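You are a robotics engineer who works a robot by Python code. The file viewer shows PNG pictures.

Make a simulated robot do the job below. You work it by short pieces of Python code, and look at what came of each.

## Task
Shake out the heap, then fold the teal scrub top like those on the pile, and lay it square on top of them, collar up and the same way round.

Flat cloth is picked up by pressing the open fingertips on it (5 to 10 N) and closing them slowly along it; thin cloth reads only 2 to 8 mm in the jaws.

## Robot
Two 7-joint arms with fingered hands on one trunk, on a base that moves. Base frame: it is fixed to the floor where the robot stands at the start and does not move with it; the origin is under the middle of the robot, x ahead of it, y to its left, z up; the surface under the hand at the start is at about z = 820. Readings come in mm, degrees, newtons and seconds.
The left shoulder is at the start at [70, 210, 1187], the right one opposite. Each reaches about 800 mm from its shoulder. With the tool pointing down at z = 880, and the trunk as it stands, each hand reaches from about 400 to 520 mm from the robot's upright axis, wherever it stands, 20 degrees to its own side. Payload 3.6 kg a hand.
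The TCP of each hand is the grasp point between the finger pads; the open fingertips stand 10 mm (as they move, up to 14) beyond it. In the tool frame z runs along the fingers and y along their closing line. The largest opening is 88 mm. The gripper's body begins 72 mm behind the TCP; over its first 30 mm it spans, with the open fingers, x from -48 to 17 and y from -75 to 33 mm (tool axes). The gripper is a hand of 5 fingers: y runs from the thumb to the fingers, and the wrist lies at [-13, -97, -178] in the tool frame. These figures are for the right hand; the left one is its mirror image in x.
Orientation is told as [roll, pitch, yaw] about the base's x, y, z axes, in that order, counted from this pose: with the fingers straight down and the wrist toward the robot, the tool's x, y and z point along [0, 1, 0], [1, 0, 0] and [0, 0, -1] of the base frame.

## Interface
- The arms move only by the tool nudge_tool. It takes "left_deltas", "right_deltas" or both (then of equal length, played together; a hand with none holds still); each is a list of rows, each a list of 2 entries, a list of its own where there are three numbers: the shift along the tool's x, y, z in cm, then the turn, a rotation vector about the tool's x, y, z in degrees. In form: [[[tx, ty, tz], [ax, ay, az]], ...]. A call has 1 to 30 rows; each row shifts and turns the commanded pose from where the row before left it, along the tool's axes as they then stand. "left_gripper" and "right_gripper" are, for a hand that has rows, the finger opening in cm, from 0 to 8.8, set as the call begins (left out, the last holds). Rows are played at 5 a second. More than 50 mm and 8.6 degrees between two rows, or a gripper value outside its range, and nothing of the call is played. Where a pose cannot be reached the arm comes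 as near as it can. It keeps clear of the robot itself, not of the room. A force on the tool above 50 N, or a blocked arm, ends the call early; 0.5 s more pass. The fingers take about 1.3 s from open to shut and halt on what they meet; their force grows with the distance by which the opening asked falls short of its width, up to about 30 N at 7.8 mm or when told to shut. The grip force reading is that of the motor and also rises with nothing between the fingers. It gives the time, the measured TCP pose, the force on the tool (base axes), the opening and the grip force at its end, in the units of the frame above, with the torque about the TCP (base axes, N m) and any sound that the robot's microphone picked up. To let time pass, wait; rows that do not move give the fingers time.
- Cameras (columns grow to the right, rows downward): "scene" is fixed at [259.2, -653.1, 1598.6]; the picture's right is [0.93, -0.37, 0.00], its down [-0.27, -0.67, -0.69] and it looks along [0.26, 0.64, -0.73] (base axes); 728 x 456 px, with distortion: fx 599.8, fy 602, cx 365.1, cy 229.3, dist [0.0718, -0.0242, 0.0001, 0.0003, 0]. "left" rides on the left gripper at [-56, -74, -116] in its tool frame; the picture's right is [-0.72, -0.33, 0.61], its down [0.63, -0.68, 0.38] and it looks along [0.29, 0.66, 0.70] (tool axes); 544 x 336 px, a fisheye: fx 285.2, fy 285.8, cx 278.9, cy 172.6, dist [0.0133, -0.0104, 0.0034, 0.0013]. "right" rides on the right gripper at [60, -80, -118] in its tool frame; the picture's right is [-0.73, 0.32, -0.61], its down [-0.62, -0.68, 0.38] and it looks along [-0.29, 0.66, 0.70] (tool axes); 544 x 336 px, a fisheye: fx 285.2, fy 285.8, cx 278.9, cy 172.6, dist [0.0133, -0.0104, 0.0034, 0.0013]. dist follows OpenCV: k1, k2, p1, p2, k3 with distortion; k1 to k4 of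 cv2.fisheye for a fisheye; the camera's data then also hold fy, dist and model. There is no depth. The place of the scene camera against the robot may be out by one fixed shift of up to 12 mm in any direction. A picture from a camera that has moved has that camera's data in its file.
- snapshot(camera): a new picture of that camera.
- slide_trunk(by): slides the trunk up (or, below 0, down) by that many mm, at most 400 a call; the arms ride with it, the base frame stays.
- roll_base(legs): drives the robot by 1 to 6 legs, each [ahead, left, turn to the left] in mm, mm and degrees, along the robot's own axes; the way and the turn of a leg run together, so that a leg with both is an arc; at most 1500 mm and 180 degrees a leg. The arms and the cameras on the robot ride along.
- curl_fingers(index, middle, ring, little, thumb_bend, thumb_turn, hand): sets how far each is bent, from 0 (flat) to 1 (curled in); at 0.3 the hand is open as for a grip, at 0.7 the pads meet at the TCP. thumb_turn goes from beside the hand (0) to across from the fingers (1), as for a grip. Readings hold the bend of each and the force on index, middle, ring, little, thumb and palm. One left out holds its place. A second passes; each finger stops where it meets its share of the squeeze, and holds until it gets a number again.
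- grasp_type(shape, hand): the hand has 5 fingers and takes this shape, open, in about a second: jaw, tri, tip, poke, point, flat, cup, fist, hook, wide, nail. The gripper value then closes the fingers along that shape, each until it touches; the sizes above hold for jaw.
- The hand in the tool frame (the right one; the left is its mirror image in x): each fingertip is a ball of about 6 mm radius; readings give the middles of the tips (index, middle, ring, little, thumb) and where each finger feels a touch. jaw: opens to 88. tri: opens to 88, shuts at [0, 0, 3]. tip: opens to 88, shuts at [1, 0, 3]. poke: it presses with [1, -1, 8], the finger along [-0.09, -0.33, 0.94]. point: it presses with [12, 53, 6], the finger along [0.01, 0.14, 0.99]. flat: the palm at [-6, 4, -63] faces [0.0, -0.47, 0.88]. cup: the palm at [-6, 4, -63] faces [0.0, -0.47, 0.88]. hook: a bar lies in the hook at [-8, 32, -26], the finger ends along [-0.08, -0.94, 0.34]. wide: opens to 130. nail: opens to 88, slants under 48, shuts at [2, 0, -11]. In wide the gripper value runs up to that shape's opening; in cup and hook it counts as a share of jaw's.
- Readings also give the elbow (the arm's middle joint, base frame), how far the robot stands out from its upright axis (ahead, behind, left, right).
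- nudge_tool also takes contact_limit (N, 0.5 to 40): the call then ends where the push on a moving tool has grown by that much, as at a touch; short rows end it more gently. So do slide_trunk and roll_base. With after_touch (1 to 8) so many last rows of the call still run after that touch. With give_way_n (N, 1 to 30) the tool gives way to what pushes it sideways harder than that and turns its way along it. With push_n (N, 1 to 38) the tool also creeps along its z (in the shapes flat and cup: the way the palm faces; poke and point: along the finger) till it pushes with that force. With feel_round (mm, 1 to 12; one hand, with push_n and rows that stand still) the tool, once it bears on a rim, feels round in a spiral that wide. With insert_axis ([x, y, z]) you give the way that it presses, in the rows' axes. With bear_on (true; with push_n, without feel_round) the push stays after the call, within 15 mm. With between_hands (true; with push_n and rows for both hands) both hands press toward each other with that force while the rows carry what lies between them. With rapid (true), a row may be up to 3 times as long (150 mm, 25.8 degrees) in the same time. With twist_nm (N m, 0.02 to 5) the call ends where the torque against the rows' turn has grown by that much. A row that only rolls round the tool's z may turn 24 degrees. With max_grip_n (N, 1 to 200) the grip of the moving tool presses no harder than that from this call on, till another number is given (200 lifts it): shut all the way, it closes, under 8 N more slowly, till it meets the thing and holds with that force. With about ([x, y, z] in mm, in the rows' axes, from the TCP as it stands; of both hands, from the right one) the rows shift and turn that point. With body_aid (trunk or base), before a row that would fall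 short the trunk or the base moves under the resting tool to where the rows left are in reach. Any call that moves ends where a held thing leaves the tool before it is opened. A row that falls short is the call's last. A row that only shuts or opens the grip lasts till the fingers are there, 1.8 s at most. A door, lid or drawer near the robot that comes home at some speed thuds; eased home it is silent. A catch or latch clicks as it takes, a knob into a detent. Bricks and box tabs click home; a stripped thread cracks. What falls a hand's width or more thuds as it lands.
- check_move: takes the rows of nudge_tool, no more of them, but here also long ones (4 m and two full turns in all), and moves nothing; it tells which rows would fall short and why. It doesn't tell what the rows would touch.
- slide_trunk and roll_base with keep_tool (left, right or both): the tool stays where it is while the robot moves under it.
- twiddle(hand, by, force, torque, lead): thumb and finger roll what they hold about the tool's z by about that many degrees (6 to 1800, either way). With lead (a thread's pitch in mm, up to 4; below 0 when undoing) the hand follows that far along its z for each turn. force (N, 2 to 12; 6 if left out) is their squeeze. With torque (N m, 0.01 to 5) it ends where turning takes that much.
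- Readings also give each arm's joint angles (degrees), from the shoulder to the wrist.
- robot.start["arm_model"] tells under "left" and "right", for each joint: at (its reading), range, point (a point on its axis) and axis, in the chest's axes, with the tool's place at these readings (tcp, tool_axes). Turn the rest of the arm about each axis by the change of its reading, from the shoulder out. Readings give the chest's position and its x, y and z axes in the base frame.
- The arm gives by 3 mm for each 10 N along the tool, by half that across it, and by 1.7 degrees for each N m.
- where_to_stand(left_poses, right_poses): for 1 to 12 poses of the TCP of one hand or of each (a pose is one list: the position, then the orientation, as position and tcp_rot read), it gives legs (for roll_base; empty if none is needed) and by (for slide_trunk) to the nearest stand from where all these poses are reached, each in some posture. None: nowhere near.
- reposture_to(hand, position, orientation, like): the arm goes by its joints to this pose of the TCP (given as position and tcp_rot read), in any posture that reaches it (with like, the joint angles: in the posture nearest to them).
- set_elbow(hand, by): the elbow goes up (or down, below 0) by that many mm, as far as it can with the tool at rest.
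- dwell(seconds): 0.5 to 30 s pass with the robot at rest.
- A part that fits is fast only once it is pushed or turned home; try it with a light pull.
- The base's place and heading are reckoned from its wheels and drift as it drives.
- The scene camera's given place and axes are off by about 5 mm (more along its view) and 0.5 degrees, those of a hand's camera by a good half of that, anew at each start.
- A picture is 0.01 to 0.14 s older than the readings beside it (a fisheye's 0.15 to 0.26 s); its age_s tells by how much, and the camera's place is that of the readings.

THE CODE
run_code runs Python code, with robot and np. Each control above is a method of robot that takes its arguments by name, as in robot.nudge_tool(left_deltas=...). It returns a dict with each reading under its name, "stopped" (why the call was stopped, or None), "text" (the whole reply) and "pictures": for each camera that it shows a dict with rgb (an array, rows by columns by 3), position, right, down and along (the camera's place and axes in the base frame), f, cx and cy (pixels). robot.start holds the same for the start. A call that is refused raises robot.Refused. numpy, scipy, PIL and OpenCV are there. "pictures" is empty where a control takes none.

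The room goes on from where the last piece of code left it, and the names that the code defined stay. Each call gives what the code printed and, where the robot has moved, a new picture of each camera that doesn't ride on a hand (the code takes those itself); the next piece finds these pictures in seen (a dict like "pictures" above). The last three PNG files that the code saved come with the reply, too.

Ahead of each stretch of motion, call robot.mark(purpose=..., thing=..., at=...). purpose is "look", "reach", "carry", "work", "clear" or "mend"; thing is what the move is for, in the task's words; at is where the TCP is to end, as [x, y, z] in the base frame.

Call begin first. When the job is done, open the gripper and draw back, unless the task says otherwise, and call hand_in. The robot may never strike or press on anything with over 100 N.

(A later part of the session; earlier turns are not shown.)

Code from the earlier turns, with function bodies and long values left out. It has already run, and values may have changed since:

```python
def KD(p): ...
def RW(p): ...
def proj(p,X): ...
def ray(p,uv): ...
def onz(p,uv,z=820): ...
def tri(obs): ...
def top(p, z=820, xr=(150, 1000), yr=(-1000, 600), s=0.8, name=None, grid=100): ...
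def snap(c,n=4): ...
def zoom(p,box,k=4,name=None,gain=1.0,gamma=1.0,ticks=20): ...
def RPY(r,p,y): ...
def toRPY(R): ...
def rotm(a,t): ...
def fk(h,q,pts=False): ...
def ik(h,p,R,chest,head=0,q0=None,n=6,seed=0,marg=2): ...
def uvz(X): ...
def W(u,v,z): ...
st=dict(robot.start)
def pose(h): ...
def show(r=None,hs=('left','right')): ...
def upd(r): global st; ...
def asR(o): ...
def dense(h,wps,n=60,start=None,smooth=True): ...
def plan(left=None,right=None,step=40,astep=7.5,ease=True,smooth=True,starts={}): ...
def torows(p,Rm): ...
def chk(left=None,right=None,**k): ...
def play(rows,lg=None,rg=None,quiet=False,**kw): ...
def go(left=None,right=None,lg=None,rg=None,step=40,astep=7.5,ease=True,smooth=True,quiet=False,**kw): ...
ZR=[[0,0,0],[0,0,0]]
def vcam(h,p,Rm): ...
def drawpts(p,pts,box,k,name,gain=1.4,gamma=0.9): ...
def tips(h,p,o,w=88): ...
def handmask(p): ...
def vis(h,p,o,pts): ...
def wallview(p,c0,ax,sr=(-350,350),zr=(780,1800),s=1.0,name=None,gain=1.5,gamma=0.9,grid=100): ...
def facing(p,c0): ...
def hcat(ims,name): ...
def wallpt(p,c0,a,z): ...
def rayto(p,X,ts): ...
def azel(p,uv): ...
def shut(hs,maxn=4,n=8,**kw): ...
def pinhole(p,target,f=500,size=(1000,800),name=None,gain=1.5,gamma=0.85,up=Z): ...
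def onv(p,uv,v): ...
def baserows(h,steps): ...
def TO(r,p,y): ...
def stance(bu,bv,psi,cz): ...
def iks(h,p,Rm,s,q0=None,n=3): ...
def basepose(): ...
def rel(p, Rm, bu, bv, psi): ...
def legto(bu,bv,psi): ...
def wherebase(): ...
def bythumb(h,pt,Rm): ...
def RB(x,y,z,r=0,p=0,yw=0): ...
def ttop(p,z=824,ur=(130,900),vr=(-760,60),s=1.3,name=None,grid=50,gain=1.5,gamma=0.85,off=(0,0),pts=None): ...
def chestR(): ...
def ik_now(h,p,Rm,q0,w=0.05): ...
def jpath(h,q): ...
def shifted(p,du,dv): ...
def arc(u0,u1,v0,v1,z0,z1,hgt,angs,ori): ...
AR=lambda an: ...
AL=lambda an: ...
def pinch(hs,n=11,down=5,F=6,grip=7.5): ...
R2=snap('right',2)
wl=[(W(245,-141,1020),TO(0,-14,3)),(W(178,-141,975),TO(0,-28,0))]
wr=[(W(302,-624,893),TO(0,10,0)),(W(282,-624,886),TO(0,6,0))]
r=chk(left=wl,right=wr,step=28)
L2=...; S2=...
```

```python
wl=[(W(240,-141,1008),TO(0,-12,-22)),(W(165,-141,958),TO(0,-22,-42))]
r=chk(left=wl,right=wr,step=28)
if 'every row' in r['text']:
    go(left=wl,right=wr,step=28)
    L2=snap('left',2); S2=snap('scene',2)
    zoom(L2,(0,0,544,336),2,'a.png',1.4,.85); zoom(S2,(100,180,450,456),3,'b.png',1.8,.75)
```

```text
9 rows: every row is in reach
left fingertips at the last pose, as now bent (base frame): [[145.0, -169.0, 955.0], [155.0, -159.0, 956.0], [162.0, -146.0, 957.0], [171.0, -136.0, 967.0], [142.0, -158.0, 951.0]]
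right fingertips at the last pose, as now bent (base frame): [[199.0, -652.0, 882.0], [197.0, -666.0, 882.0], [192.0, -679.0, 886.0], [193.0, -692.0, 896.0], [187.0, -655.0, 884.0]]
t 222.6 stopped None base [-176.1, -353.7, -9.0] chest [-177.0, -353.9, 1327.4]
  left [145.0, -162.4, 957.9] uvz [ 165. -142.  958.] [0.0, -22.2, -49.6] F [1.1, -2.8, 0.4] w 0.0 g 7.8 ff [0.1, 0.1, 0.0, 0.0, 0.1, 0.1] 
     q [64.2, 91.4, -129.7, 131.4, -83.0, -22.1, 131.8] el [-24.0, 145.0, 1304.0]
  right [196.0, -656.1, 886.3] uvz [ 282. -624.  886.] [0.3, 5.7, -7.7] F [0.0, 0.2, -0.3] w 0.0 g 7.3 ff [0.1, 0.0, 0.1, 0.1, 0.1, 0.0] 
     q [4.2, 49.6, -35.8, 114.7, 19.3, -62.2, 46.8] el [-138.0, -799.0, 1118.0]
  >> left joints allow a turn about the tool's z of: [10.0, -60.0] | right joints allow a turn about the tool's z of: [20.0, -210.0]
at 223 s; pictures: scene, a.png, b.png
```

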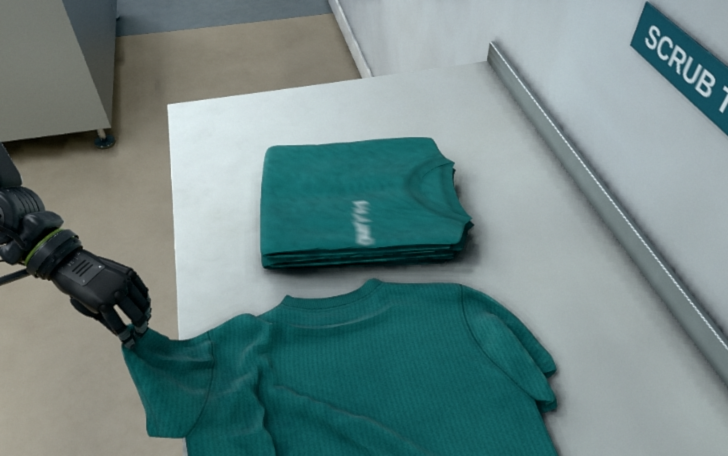

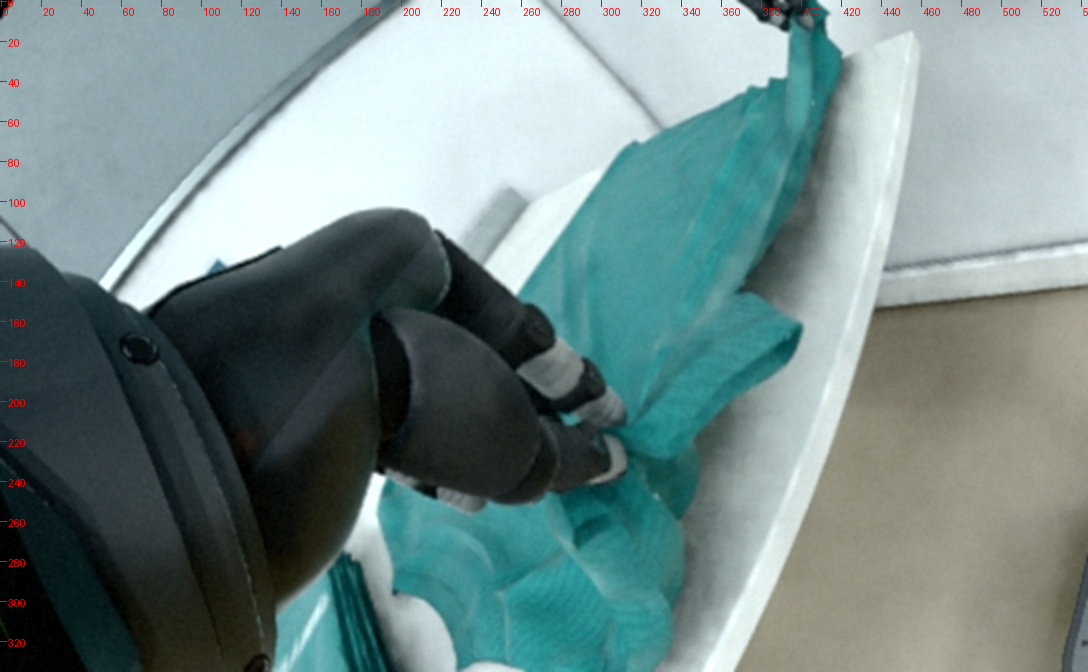

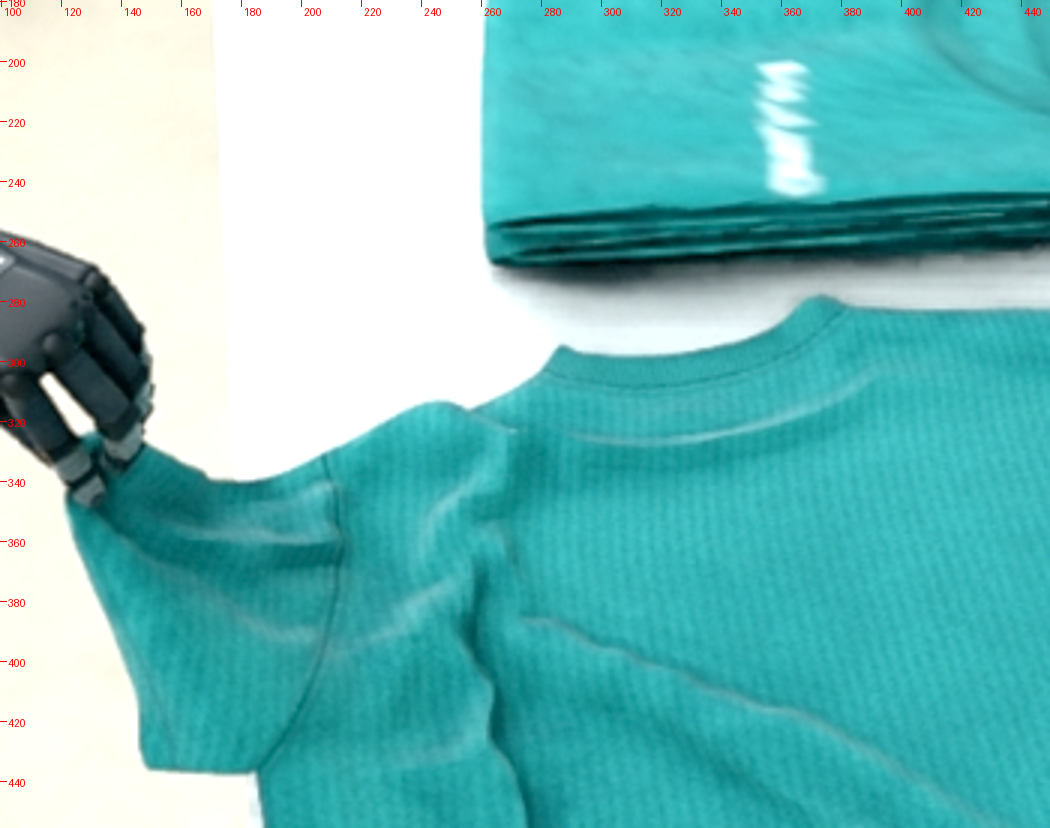

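```python
robot.mark(purpose="work",thing="fold the near side and sleeve in",at=W(480,-138,850).round().tolist())
def cp(u0,z0,r,a,v): return W(u0-r*np.cos(np.radians(a)),v,z0+r*np.sin(np.radians(a)))
wl=[(cp(300,828,186,70,-141),TO(0,-12,-24)),(cp(300,828,185,95,-140),TO(0,-2,-14)),(cp(300,828,184,120,-139),TO(0,3,-14)),(cp(300,828,184,145,-138),TO(0,5,-16)),(cp(300,828,184,168,-137),TO(0,5,-18))]
wr=[(W(296,-624,895),TO(0,12,0)),(W(315,-624,893),TO(0,18,0)),(W(338,-624,882),TO(0,24,0)),(W(356,-624,865),TO(0,28,0)),(W(365,-624,848),TO(0,30,0))]
r=chk(left=wl,right=wr,step=26)
if 'every row' in r['text']:
    go(left=wl,right=wr,step=26)
    R2=snap('right',2); L2=snap('left',2); S2=snap('scene',2)
    zoom(L2,(0,0,544,336),2,'a.png',1.4,.85); zoom(R2,(0,0,544,336),2,'b.png',1.4,.85)
    ttop(shifted(S2,0,-12),z=828,ur=(150,780),vr=(-420,60),s=1.6,name='c.png')
```

```text
17 rows: every row is in reach
left fingertips at the last pose, as now bent (base frame): [[458.0, -208.0, 862.0], [464.0, -192.0, 864.0], [467.0, -179.0, 867.0], [475.0, -168.0, 877.0], [452.0, -197.0, 864.0]]
right fingertips at the last pose, as now bent (base frame): [[280.0, -663.0, 842.0], [277.0, -676.0, 843.0], [274.0, -690.0, 848.0], [279.0, -704.0, 856.0], [268.0, -666.0, 850.0]]
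t 226.7 stopped None base [-176.1, -353.7, -9.0] chest [-174.6, -354.7, 1327.3]
  left [458.6, -200.6, 866.5] uvz [ 481. -137.  866.] [-0.2, 5.0, -25.5] F [0.6, -1.7, 1.1] w 0.0 g 7.1 ff [0.0, 0.0, 0.0, 0.0, 0.1, 0.0] 
     q [70.2, 37.3, -111.7, 63.5, 72.2, -22.4, 27.5] el [187.0, -32.0, 1229.0]
  right [277.8, -667.9, 847.9] uvz [ 365. -625.  848.] [-0.3, 29.9, -7.6] F [1.7, 0.4, -0.4] w 0.0 g 7.7 ff [0.0, 0.1, 0.0, 0.0, 0.0, 0.1] 
     q [38.9, 36.0, -57.2, 73.7, 48.7, -71.1, 29.6] el [8.0, -759.0, 1133.0]
  >> left joints allow a turn about the tool's z of: [0.0, 0.0] | right joints allow a turn about the tool's z of: [80.0, -60.0]
at 227 s; pictures: scene, a.png, b.png, c.png
```

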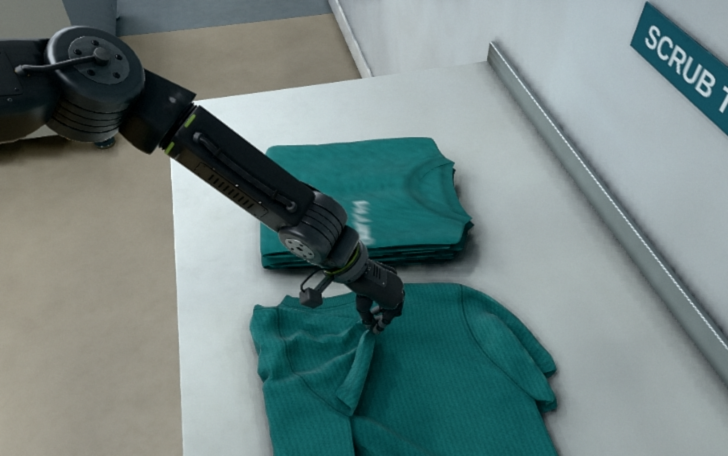

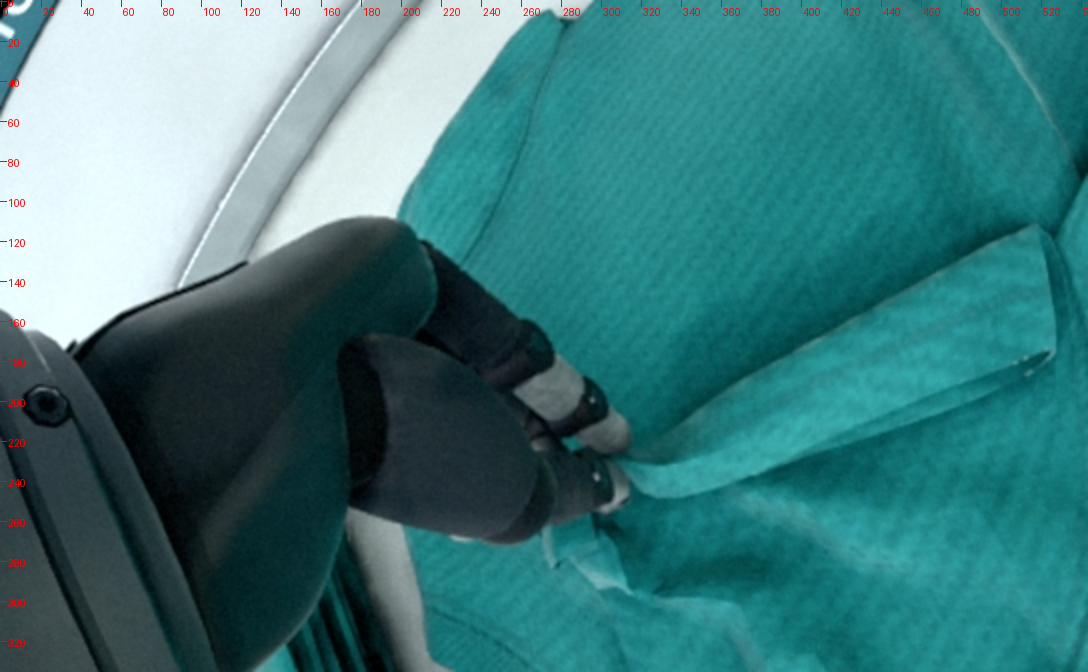

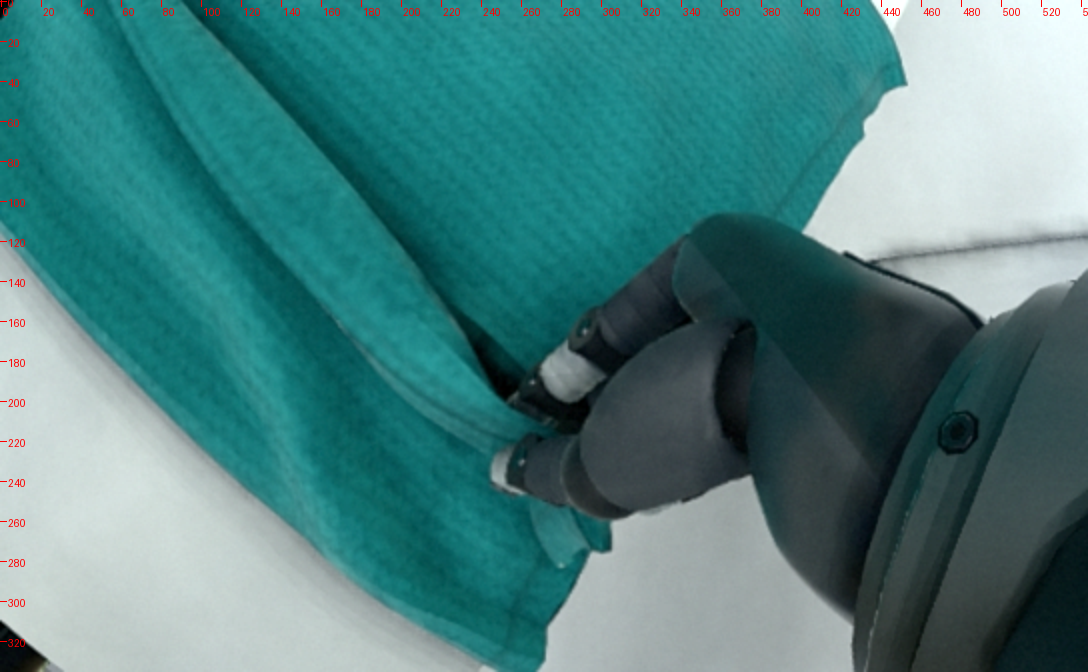

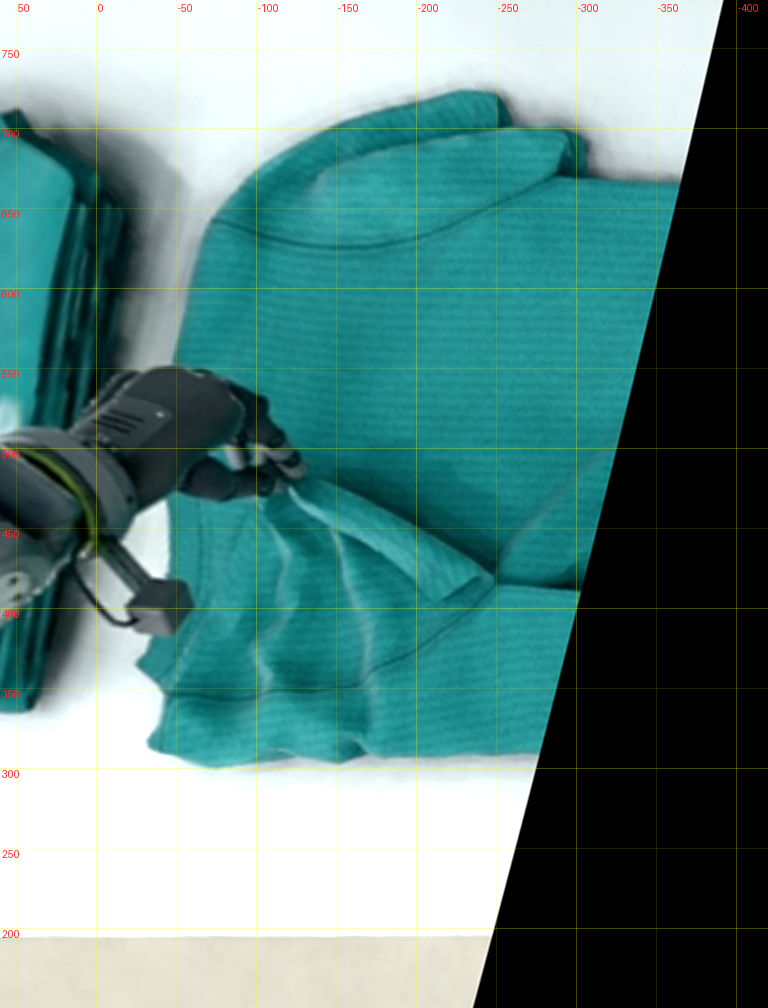

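```python
go(left=[(W(495,-145,846),TO(0,5,-18))],right=[(W(368,-625,844),TO(0,18,0))],step=14,quiet=True)
robot.mark(purpose="clear",thing="near side of the scrub top",at=W(540,-150,900).round().tolist())
play({'left':[ZR]*2,'right':[ZR]*2},lg=2.8,rg=2.8,quiet=True)
wl=[(W(520,-152,847),TO(0,0,-18)),(W(545,-158,852),TO(0,-2,-18)),(W(552,-158,895),TO(0,-4,-16))]
wr=[(W(395,-625,845),TO(0,5,0)),(W(425,-625,848),TO(0,0,0)),(W(434,-625,895),TO(0,0,0))]
r=chk(left=wl,right=wr,step=20)
if 'every row' in r['text']:
    go(left=wl,right=wr,step=20)
    R2=snap('right',2); L2=snap('left',2); S2=snap('scene',2)
    zoom(L2,(0,0,544,336),2,'a.png',1.4,.85); zoom(R2,(0,0,544,336),2,'b.png',1.4,.85)
    ttop(shifted(S2,0,-12),z=828,ur=(150,780),vr=(-420,60),s=1.6,name='c.png')
```

```text
7 rows: every row is in reach
left fingertips at the last pose, as now bent (base frame): [[542.0, -243.0, 894.0], [548.0, -229.0, 894.0], [553.0, -217.0, 897.0], [560.0, -206.0, 908.0], [507.0, -222.0, 892.0]]
right fingertips at the last pose, as now bent (base frame): [[366.0, -675.0, 891.0], [365.0, -689.0, 892.0], [363.0, -703.0, 895.0], [363.0, -716.0, 905.0], [325.0, -674.0, 892.0]]
t 231.6 stopped None base [-176.1, -353.7, -9.0] chest [-174.4, -355.0, 1327.1]
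  left [525.9, -230.1, 894.9] uvz [ 552. -158.  895.] [0.0, -3.9, -23.5] F [0.7, -1.4, 0.5] w 29.8 g 0.1 ff [0.0, 0.0, 0.0, 0.0, 0.1, 0.0] 
     q [71.1, 28.9, -111.0, 49.4, 80.2, -16.1, 21.4] el [203.0, -75.0, 1226.0]
  right [345.8, -678.1, 894.7] uvz [ 434. -626.  895.] [0.2, 0.1, -7.5] F [0.6, -0.4, -0.1] w 26.8 g 0.1 ff [0.0, 0.0, 0.0, 0.0, 0.1, 0.0] 
     q [33.1, 41.3, -52.0, 86.9, 26.9, -52.4, 42.4] el [-24.0, -779.0, 1131.0]
  >> left joints allow a turn about the tool's z of: [0.0, 0.0] | right joints allow a turn about the tool's z of: [40.0, -100.0]
at 232 s; pictures: scene, a.png, b.png, c.png
```

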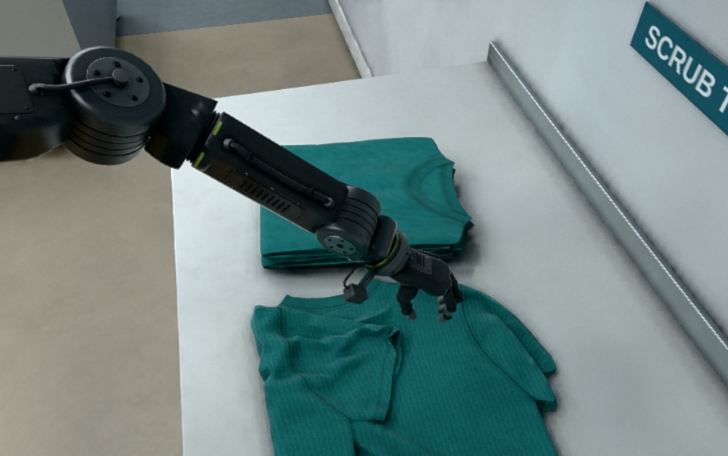

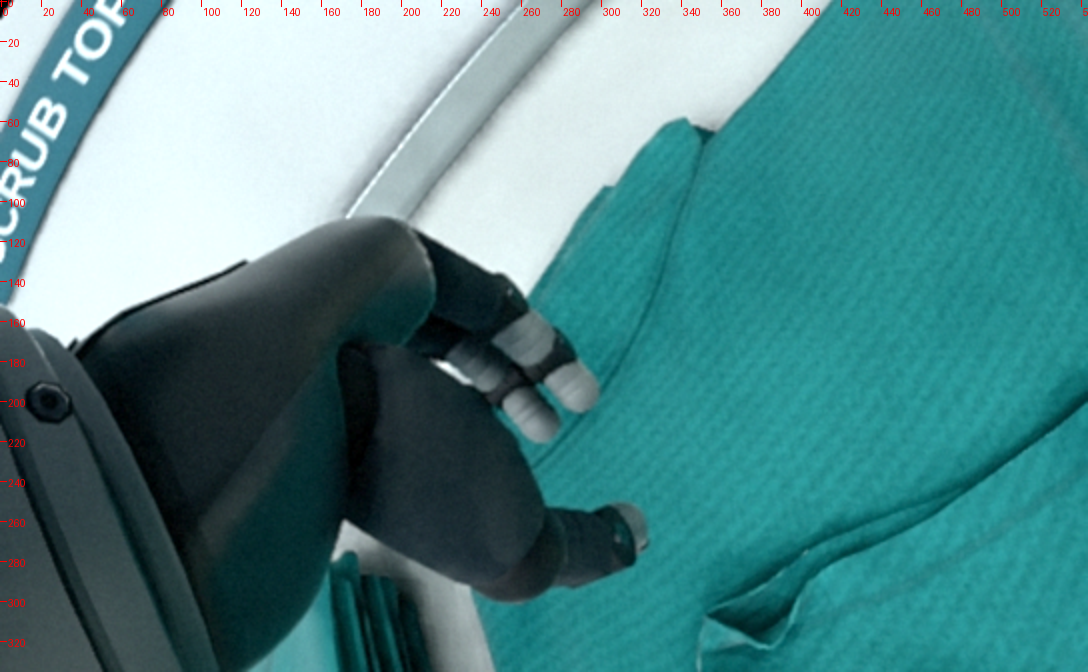

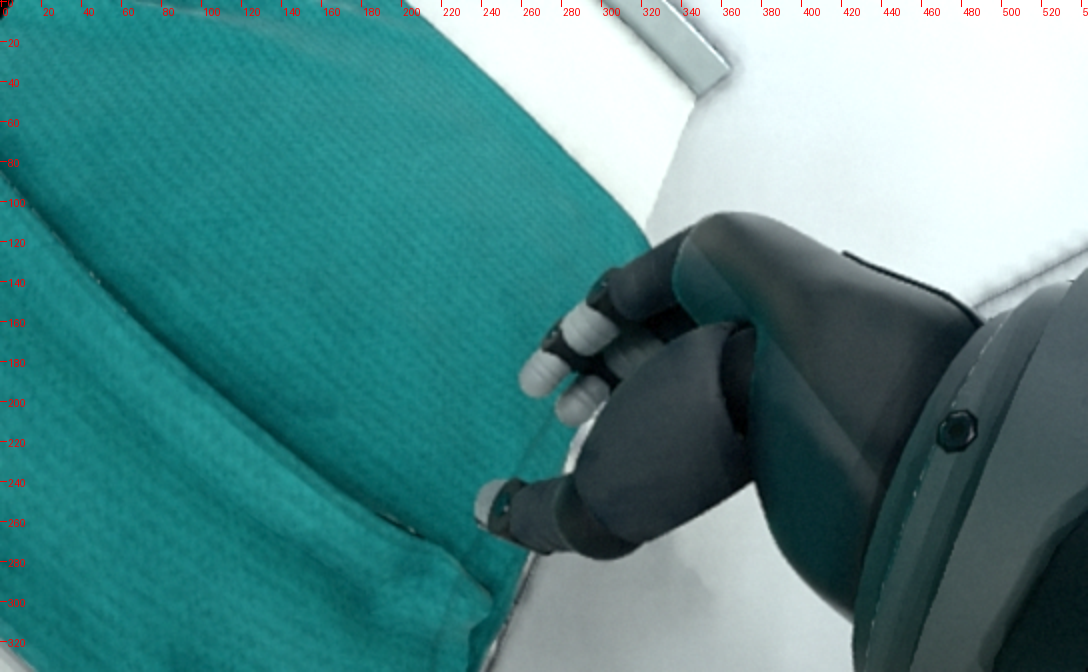

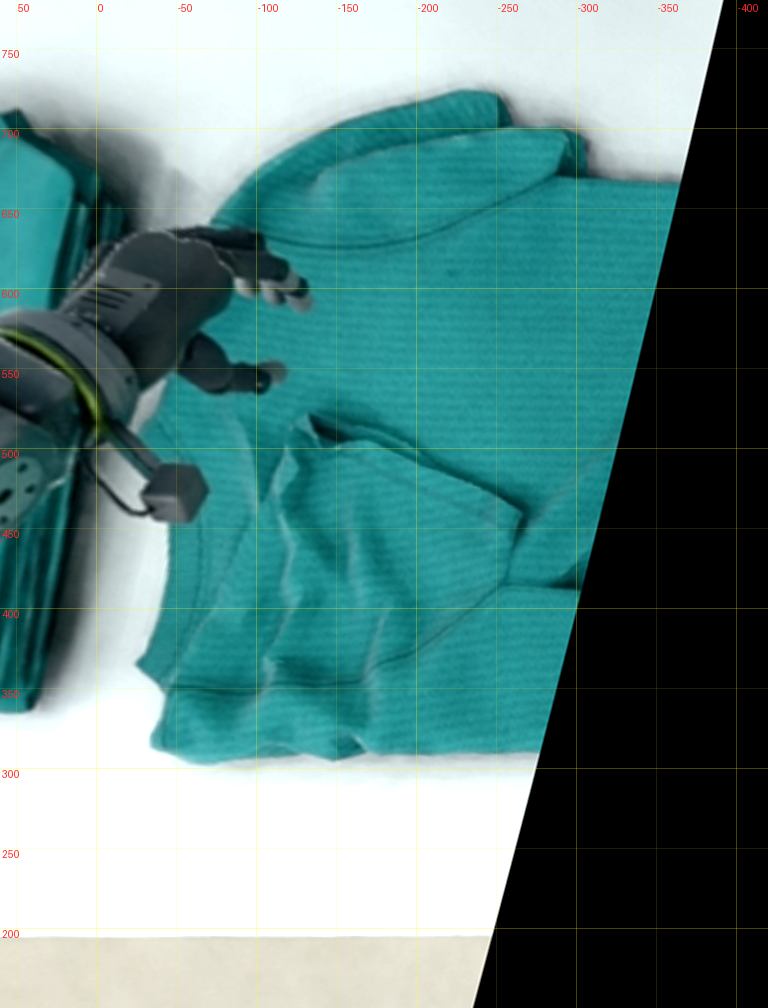

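```python
robot.mark(purpose="reach",thing="far sleeve and hem corner of the scrub top",at=W(735,-228,832).round().tolist())
r=upd(robot.slide_trunk(by=-120,keep_tool='both'))
leg=legto(52,-374,wherebase()[1]); leg[2]=0
r=upd(robot.roll_base(legs=[leg])); show(r); print(wherebase())
R2=snap('right',2); L2=snap('left',3); S2=snap('scene',2)
zoom(L2,(0,0,544,336),2,'a.png',1.4,.85); ttop(R2,z=824,ur=(520,760),vr=(-720,-440),s=3,grid=20,name='b.png'); ttop(L2,z=826,ur=(600,820),vr=(-340,-100),s=4,grid=20,name='c.png')
```

```text
t 236.0 stopped None base [4.6, -378.3, -8.9] chest [4.7, -379.5, 1208.5]
  left [704.1, -255.0, 895.6] uvz [ 732. -158.  896.] [0.0, -3.8, -23.5] F [0.1, -1.6, 0.8] w 29.8 g 0.1 ff [0.0, 0.1, 0.0, 0.0, 0.1, 0.0] 
     q [86.0, 39.1, -110.9, 70.1, 73.1, -28.8, 31.8] el [379.0, -51.0, 1181.0]
  right [525.9, -701.4, 894.6] uvz [ 615. -625.  895.] [0.2, 0.2, -7.4] F [-0.1, -0.4, -0.6] w 26.8 g 0.0 ff [0.0, 0.0, 0.0, 0.0, 0.0, 0.0] 
     q [41.7, 47.9, -49.2, 101.6, 36.5, -68.0, 42.6] el [163.0, -833.0, 1055.0]
([55.0, -374.0], -1.2)
at 236 s; pictures: scene, a.png, b.png, c.png
```

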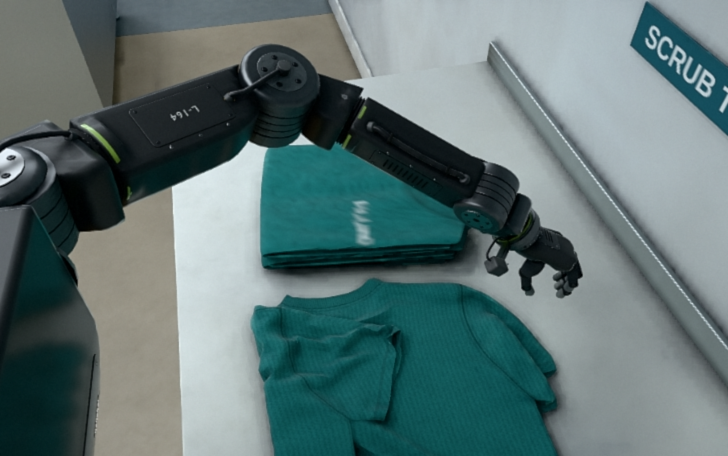

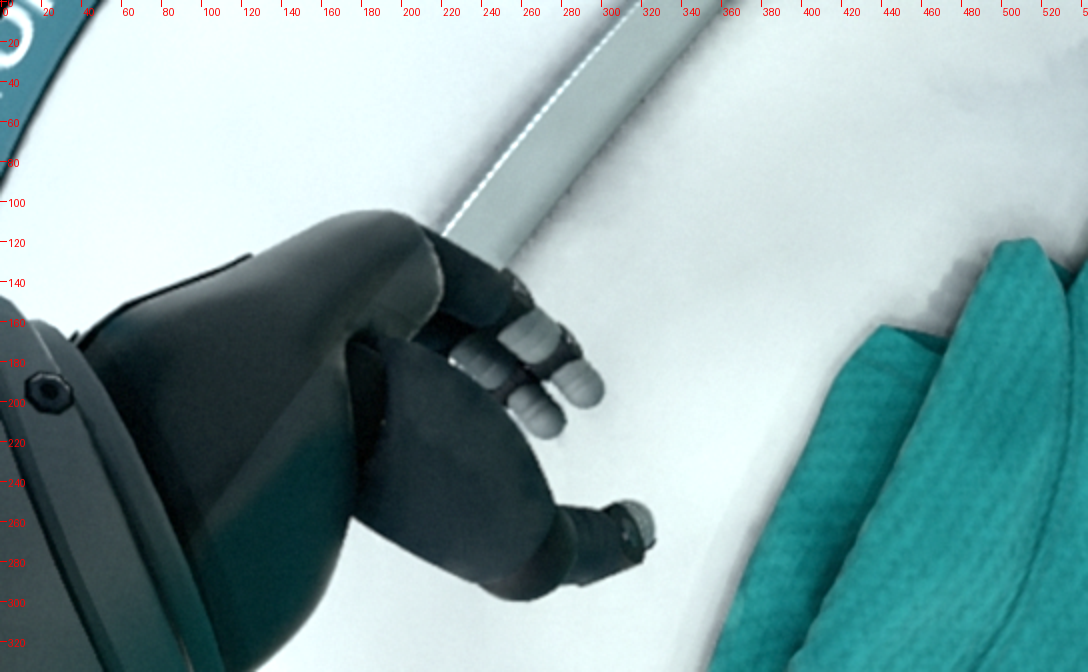

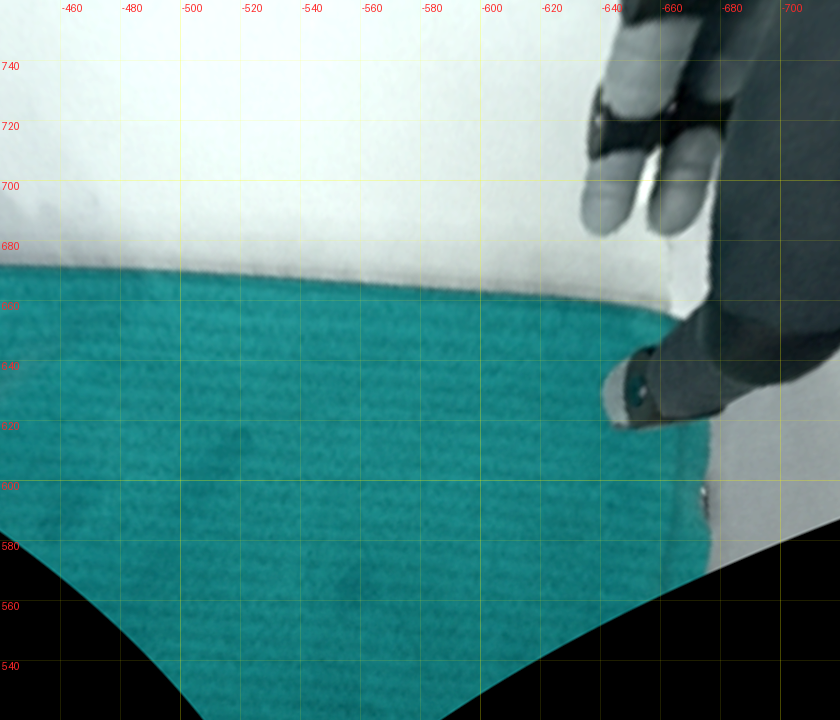

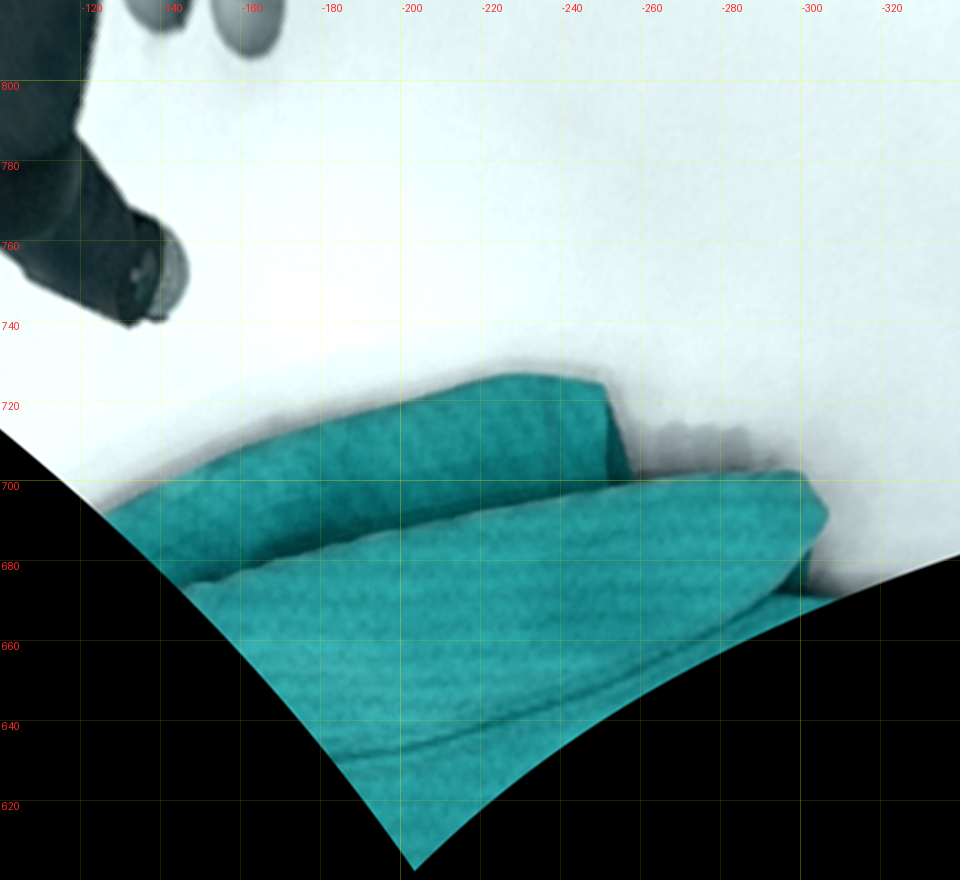

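```python
wl=[(W(731,-215,872),TO(0,0,-5)),(W(729,-229,845),TO(0,0,0))]; wr=[(W(646,-631,868),TO(0,0,0)),(W(652,-632,842),TO(0,0,0))]
r=chk(left=wl,right=wr,step=30)
if 'every row' in r['text']:
    go(left=wl,right=wr,lg=4.0,rg=4.0,step=30,quiet=True)
    L1=snap('left',1); R1=snap('right',1)
    hcat([zoom(L1,(220,130,460,336),2.6,None,1.6,.8),zoom(R1,(130,130,370,336),2.6,None,1.6,.8)],'a.png')
    show()
```

```text
5 rows: every row is in reach
left fingertips at the last pose, as now bent (base frame): [[711.0, -332.0, 842.0], [713.0, -317.0, 842.0], [715.0, -304.0, 845.0], [718.0, -292.0, 856.0], [671.0, -322.0, 843.0]]
right fingertips at the last pose, as now bent (base frame): [[581.0, -711.0, 839.0], [579.0, -725.0, 840.0], [577.0, -739.0, 843.0], [577.0, -752.0, 853.0], [540.0, -710.0, 840.0]]
t 238.2 stopped None base [4.6, -378.3, -8.9] chest [3.8, -379.8, 1208.8]
  left [691.7, -324.4, 845.6] uvz [ 729. -229.  846.] [0.1, 0.0, -7.9] F [0.1, -0.3, 0.4] w 39.8 g 0.1 ff [0.0, 0.1, 0.0, 0.0, 0.0, 0.0] 
     q [80.8, 25.2, -111.2, 63.9, 56.0, -40.2, 64.5] el [398.0, -121.0, 1152.0]
  right [560.6, -713.9, 842.5] uvz [ 651. -632.  842.] [0.1, -0.1, -7.9] F [0.3, 0.3, -0.5] w 38.2 g 0.0 ff [0.0, 0.1, 0.0, 0.1, 0.0, 0.1] 
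     q [41.7, 41.2, -50.8, 86.3, 34.1, -59.0, 37.7] el [183.0, -808.0, 1038.0]
  >> left joints allow a turn about the tool's z of: [20.0, -60.0] | right joints allow a turn about the tool's z of: [40.0, -90.0]
at 238 s; pictures: scene, a.png
```

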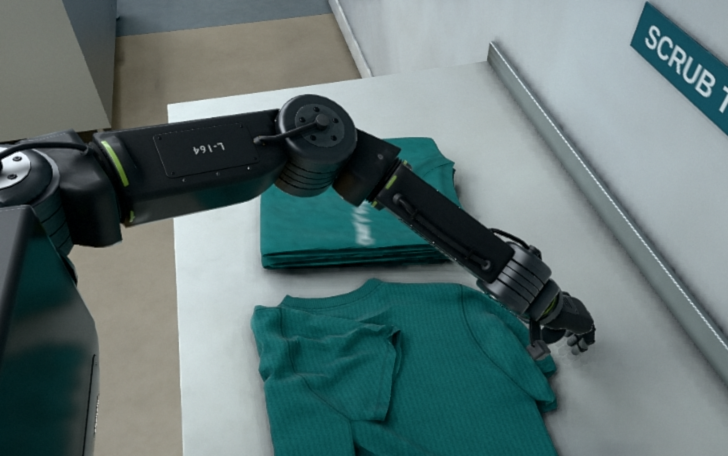

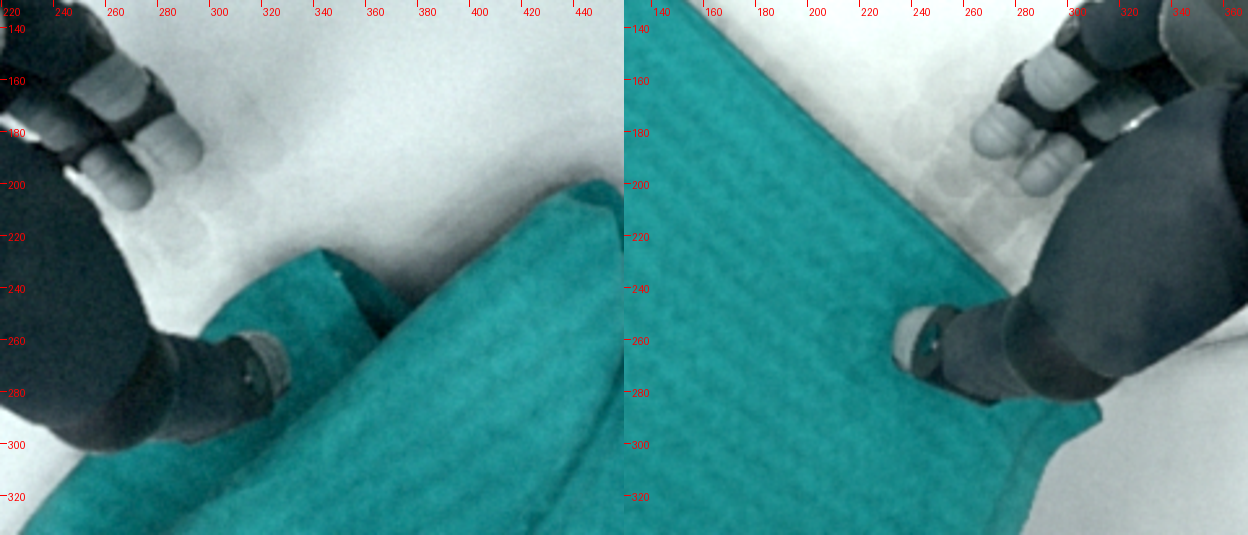

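```python
go(left=[(W(729,-229,842),None)],step=10,quiet=True) if False else None
r=play({'left':[[[0,0,0.5],[0,0,0]]]*5,'right':[[[0,0,0.4],[0,0,0]]]*5},contact_limit=4,quiet=True)
play({'left':[ZR]*4,'right':[ZR]*4},push_n=6,quiet=True); print([(st[h+'_position'][2],st[h+'_ft_force']) for h in ('left','right')])
play({'left':[ZR]*11,'right':[ZR]*11},lg=0,rg=0,push_n=6,max_grip_n=7.5)
L1=snap('left',1); R1=snap('right',2); S2=snap('scene',2)
hcat([zoom(L1,(220,130,460,336),2.6,None,1.6,.8),zoom(R1,(130,130,370,336),2.6,None,1.6,.8)],'a.png')
ttop(shifted(S2,0,-12),z=828,ur=(250,780),vr=(-420,60),s=1.6,name='c.png')
```

```text
[(830.4, [0.5, -0.2, 4.0]), (830.7, [0.2, -0.3, 5.7])]
t 244.7 stopped None base [4.6, -378.3, -8.9] chest [1.5, -379.3, 1208.8]
  left [691.1, -324.3, 831.9] uvz [ 728. -229.  832.] [0.0, 0.0, -7.9] F [0.9, 0.0, 5.5] w 0.0 g 7.5 ff [0.0, 0.1, 0.0, 0.0, 0.0, 0.1] 
     q [78.6, 24.0, -110.6, 61.0, 55.5, -38.9, 63.8] el [397.0, -127.0, 1142.0]
  right [560.3, -713.5, 831.1] uvz [ 651. -632.  831.] [0.2, -0.1, -7.9] F [-1.5, 0.5, 6.2] w 0.0 g 7.5 ff [0.0, 0.1, 0.1, 0.0, 0.0, 0.0] 
     q [41.0, 40.2, -50.9, 84.2, 33.4, -57.3, 37.2] el [183.0, -803.0, 1033.0]
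  >> left joints allow a turn about the tool's z of: [20.0, -60.0] | right joints allow a turn about the tool's z of: [40.0, -90.0]
at 245 s; pictures: scene, a.png, c.png
```

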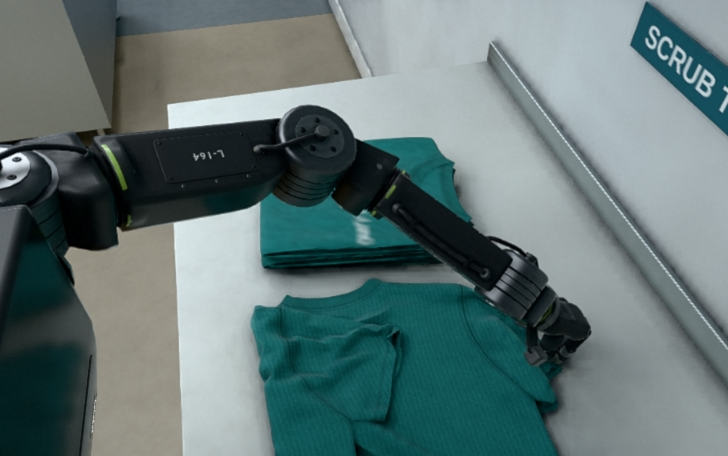

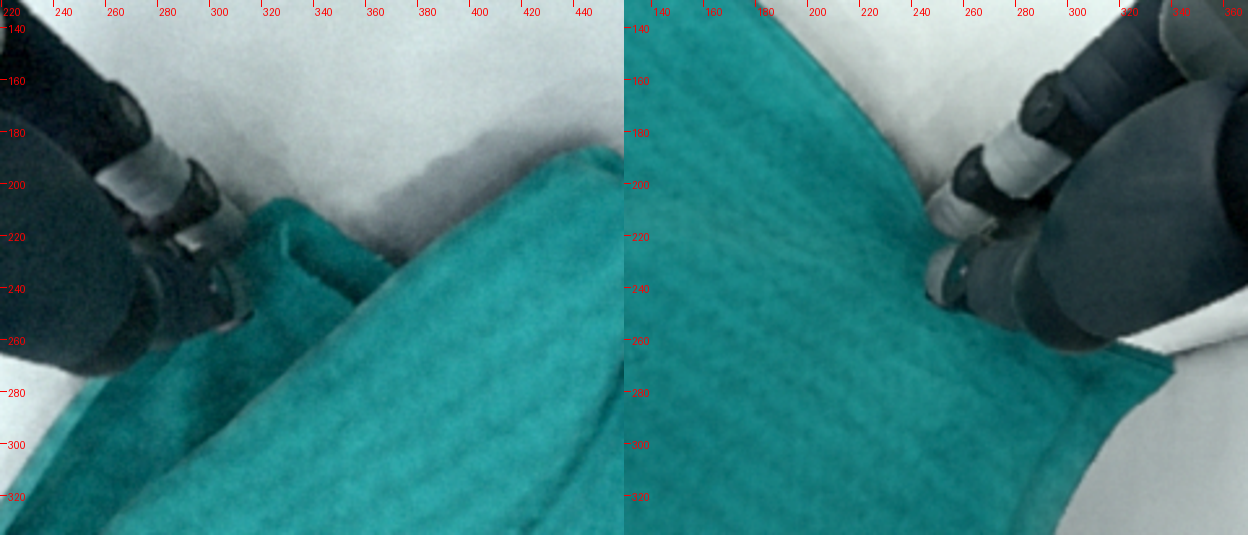

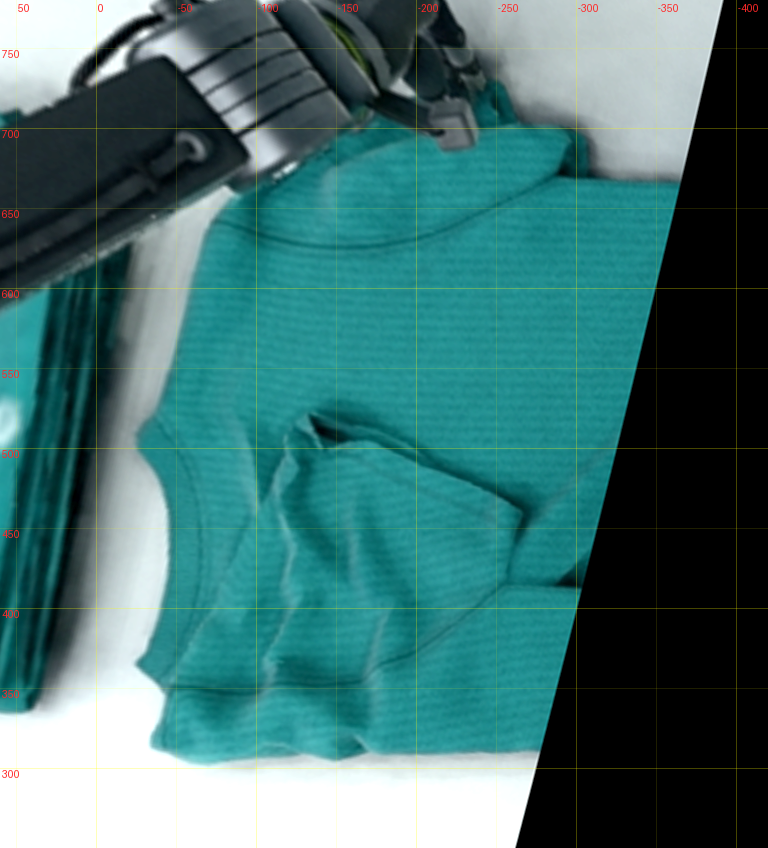

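```python
robot.mark(purpose="work",thing="fold the far side and sleeve in",at=W(366,-166,855).round().tolist())
go(left=[(W(734,-218,868),None)],right=[(W(646,-632,858),None)],step=14,quiet=True)
L1=snap('left',1); R1=snap('right',1)
hcat([zoom(L1,(220,130,460,336),2.6,None,1.6,.8),zoom(R1,(130,130,370,336),2.6,None,1.6,.8)],'a.png')
```

```text
at 246 s; pictures: scene, a.png
```

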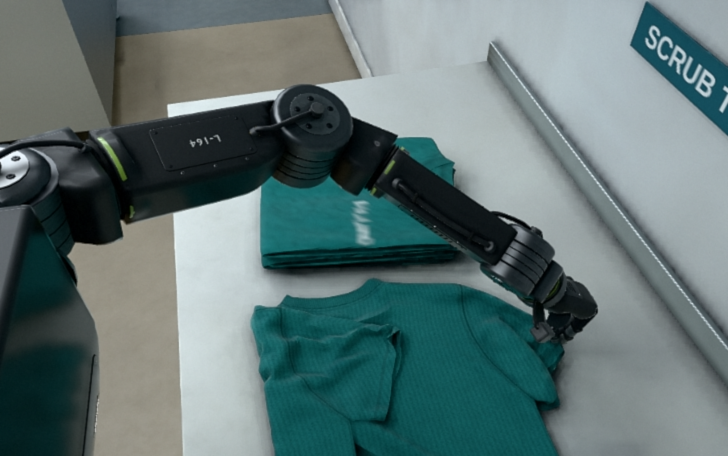

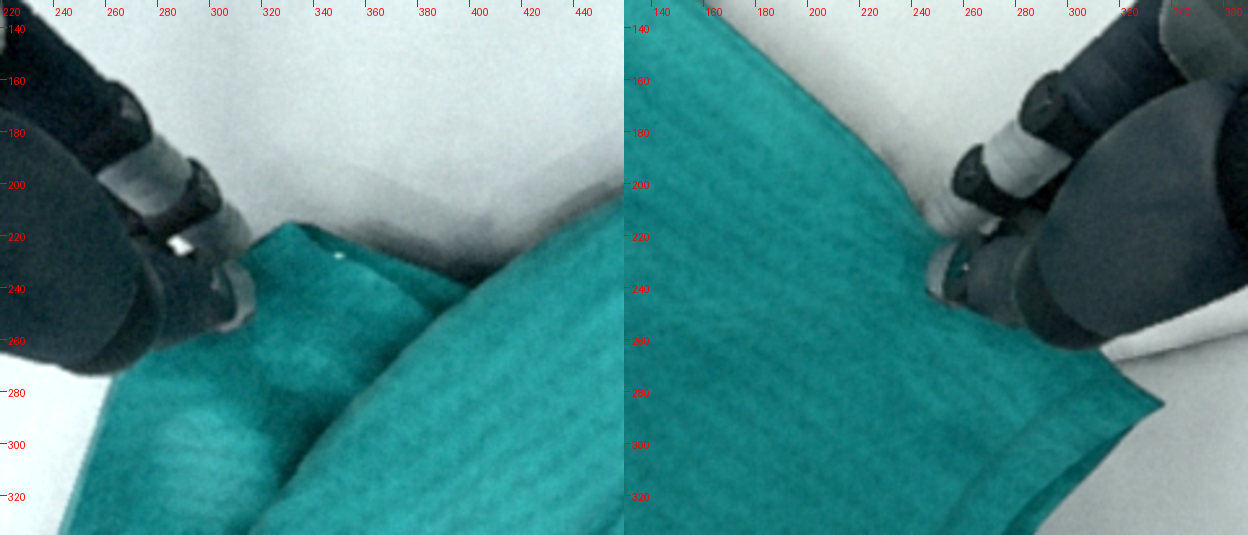

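```python
def cq(u0,z0,r,a,v): return W(u0+r*np.cos(np.radians(a)),v,z0+r*np.sin(np.radians(a)))
wl=[(cq(574,828,196,32,-182),TO(0,0,0)),(cq(574,828,208,55,-160),TO(0,-5,0)),(cq(574,828,211,80,-153),TO(0,-10,-3)),(cq(574,828,211,105,-152),TO(0,-15,-8)),(cq(574,828,211,130,-152),TO(0,-20,-16)),(cq(574,828,211,150,-152),TO(0,-22,-22)),(cq(574,828,211,167,-152),TO(0,-24,-25))]
wr=[(cq(573,829,82,38,-632),TO(0,0,0)),(cq(573,829,81,58,-632),TO(0,-5,0)),(cq(573,829,80,80,-632),TO(0,-10,0)),(cq(573,829,79,105,-632),TO(0,-15,0)),(cq(573,829,79,128,-632),TO(0,-20,0)),(cq(573,829,80,146,-632),TO(0,-24,0)),(cq(573,829,82,161,-632),TO(0,-27,0))]
r=chk(left=wl,right=wr,step=28)
if 'every row' in r['text']:
    go(left=wl,right=wr,step=28)
    R2=snap('right',2); L2=snap('left',2); S2=snap('scene',2)
    zoom(L2,(0,0,544,336),2,'a.png',1.4,.85); zoom(R2,(0,0,544,336),2,'b.png',1.4,.85)
    ttop(shifted(S2,0,-12),z=828,ur=(250,780),vr=(-420,60),s=1.6,name='c.png')
```

```text
22 rows: left hand would fall short: row 15, 16, 17, 18, 19, 20, 21 (row 15: joint 4 at its end (1 is at the shoulder); short by 28.0 mm and 3.0 degrees; another posture of the arm reaches the last pose; with body_aid the robot looks for a place from which the rows are in reach)
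left fingertips at the last pose, as now bent (base frame): [[343.0, -208.0, 872.0], [351.0, -194.0, 872.0], [356.0, -181.0, 874.0], [360.0, -169.0, 883.0], [338.0, -198.0, 868.0]]
right fingertips at the last pose, as now bent (base frame): [[408.0, -686.0, 853.0], [408.0, -702.0, 854.0], [402.0, -716.0, 856.0], [397.0, -728.0, 865.0], [399.0, -692.0, 849.0]]
at 246 s; pictures: scene
```

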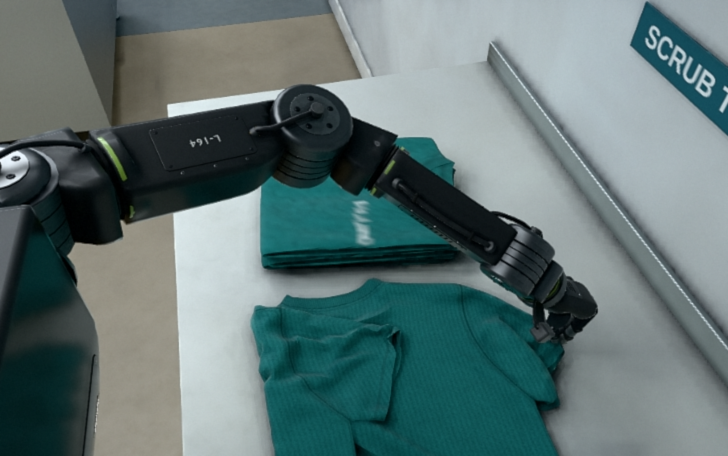

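```python
go(left=wl[:4],right=wr[:4],step=28,quiet=True)
r=upd(robot.slide_trunk(by=110,keep_tool='both')); show(r)
R2=snap('right',1); L2=snap('left',1)
zoom(L2,(0,0,544,336),2,'a.png',1.4,.85); zoom(R2,(0,0,544,336),2,'b.png',1.4,.85)
r=chk(left=wl[4:],right=wr[4:],step=28)
```

```text
t 251.7 stopped None base [4.6, -378.3, -8.9] chest [2.3, -379.0, 1318.7]
  left [494.0, -219.8, 1031.2] uvz [ 519. -152. 1031.] [-0.2, -15.3, -15.6] F [0.5, -1.3, -0.4] w 0.0 g 7.8 ff [0.0, 0.1, 0.1, 0.0, 0.2, 0.1] 
     q [85.5, 71.9, -117.3, 132.5, 7.9, -52.5, 90.0] el [262.0, 80.0, 1296.0]
  right [463.0, -700.6, 905.4] uvz [ 553. -632.  905.] [0.0, -14.9, -7.5] F [-0.4, -0.3, -0.2] w 0.0 g 7.6 ff [0.0, 0.0, 0.0, 0.0, 0.0, 0.0] 
     q [15.6, 51.9, -47.3, 107.3, 0.1, -46.1, 64.4] el [74.0, -834.0, 1126.0]
10 rows: every row is in reach
left fingertips at the last pose, as now bent (base frame): [[343.0, -207.0, 873.0], [351.0, -193.0, 873.0], [356.0, -181.0, 875.0], [360.0, -168.0, 885.0], [338.0, -197.0, 869.0]]
right fingertips at the last pose, as now bent (base frame): [[408.0, -686.0, 852.0], [408.0, -702.0, 854.0], [402.0, -715.0, 855.0], [397.0, -728.0, 864.0], [400.0, -692.0, 849.0]]
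at 252 s; pictures: scene, a.png, b.png
```

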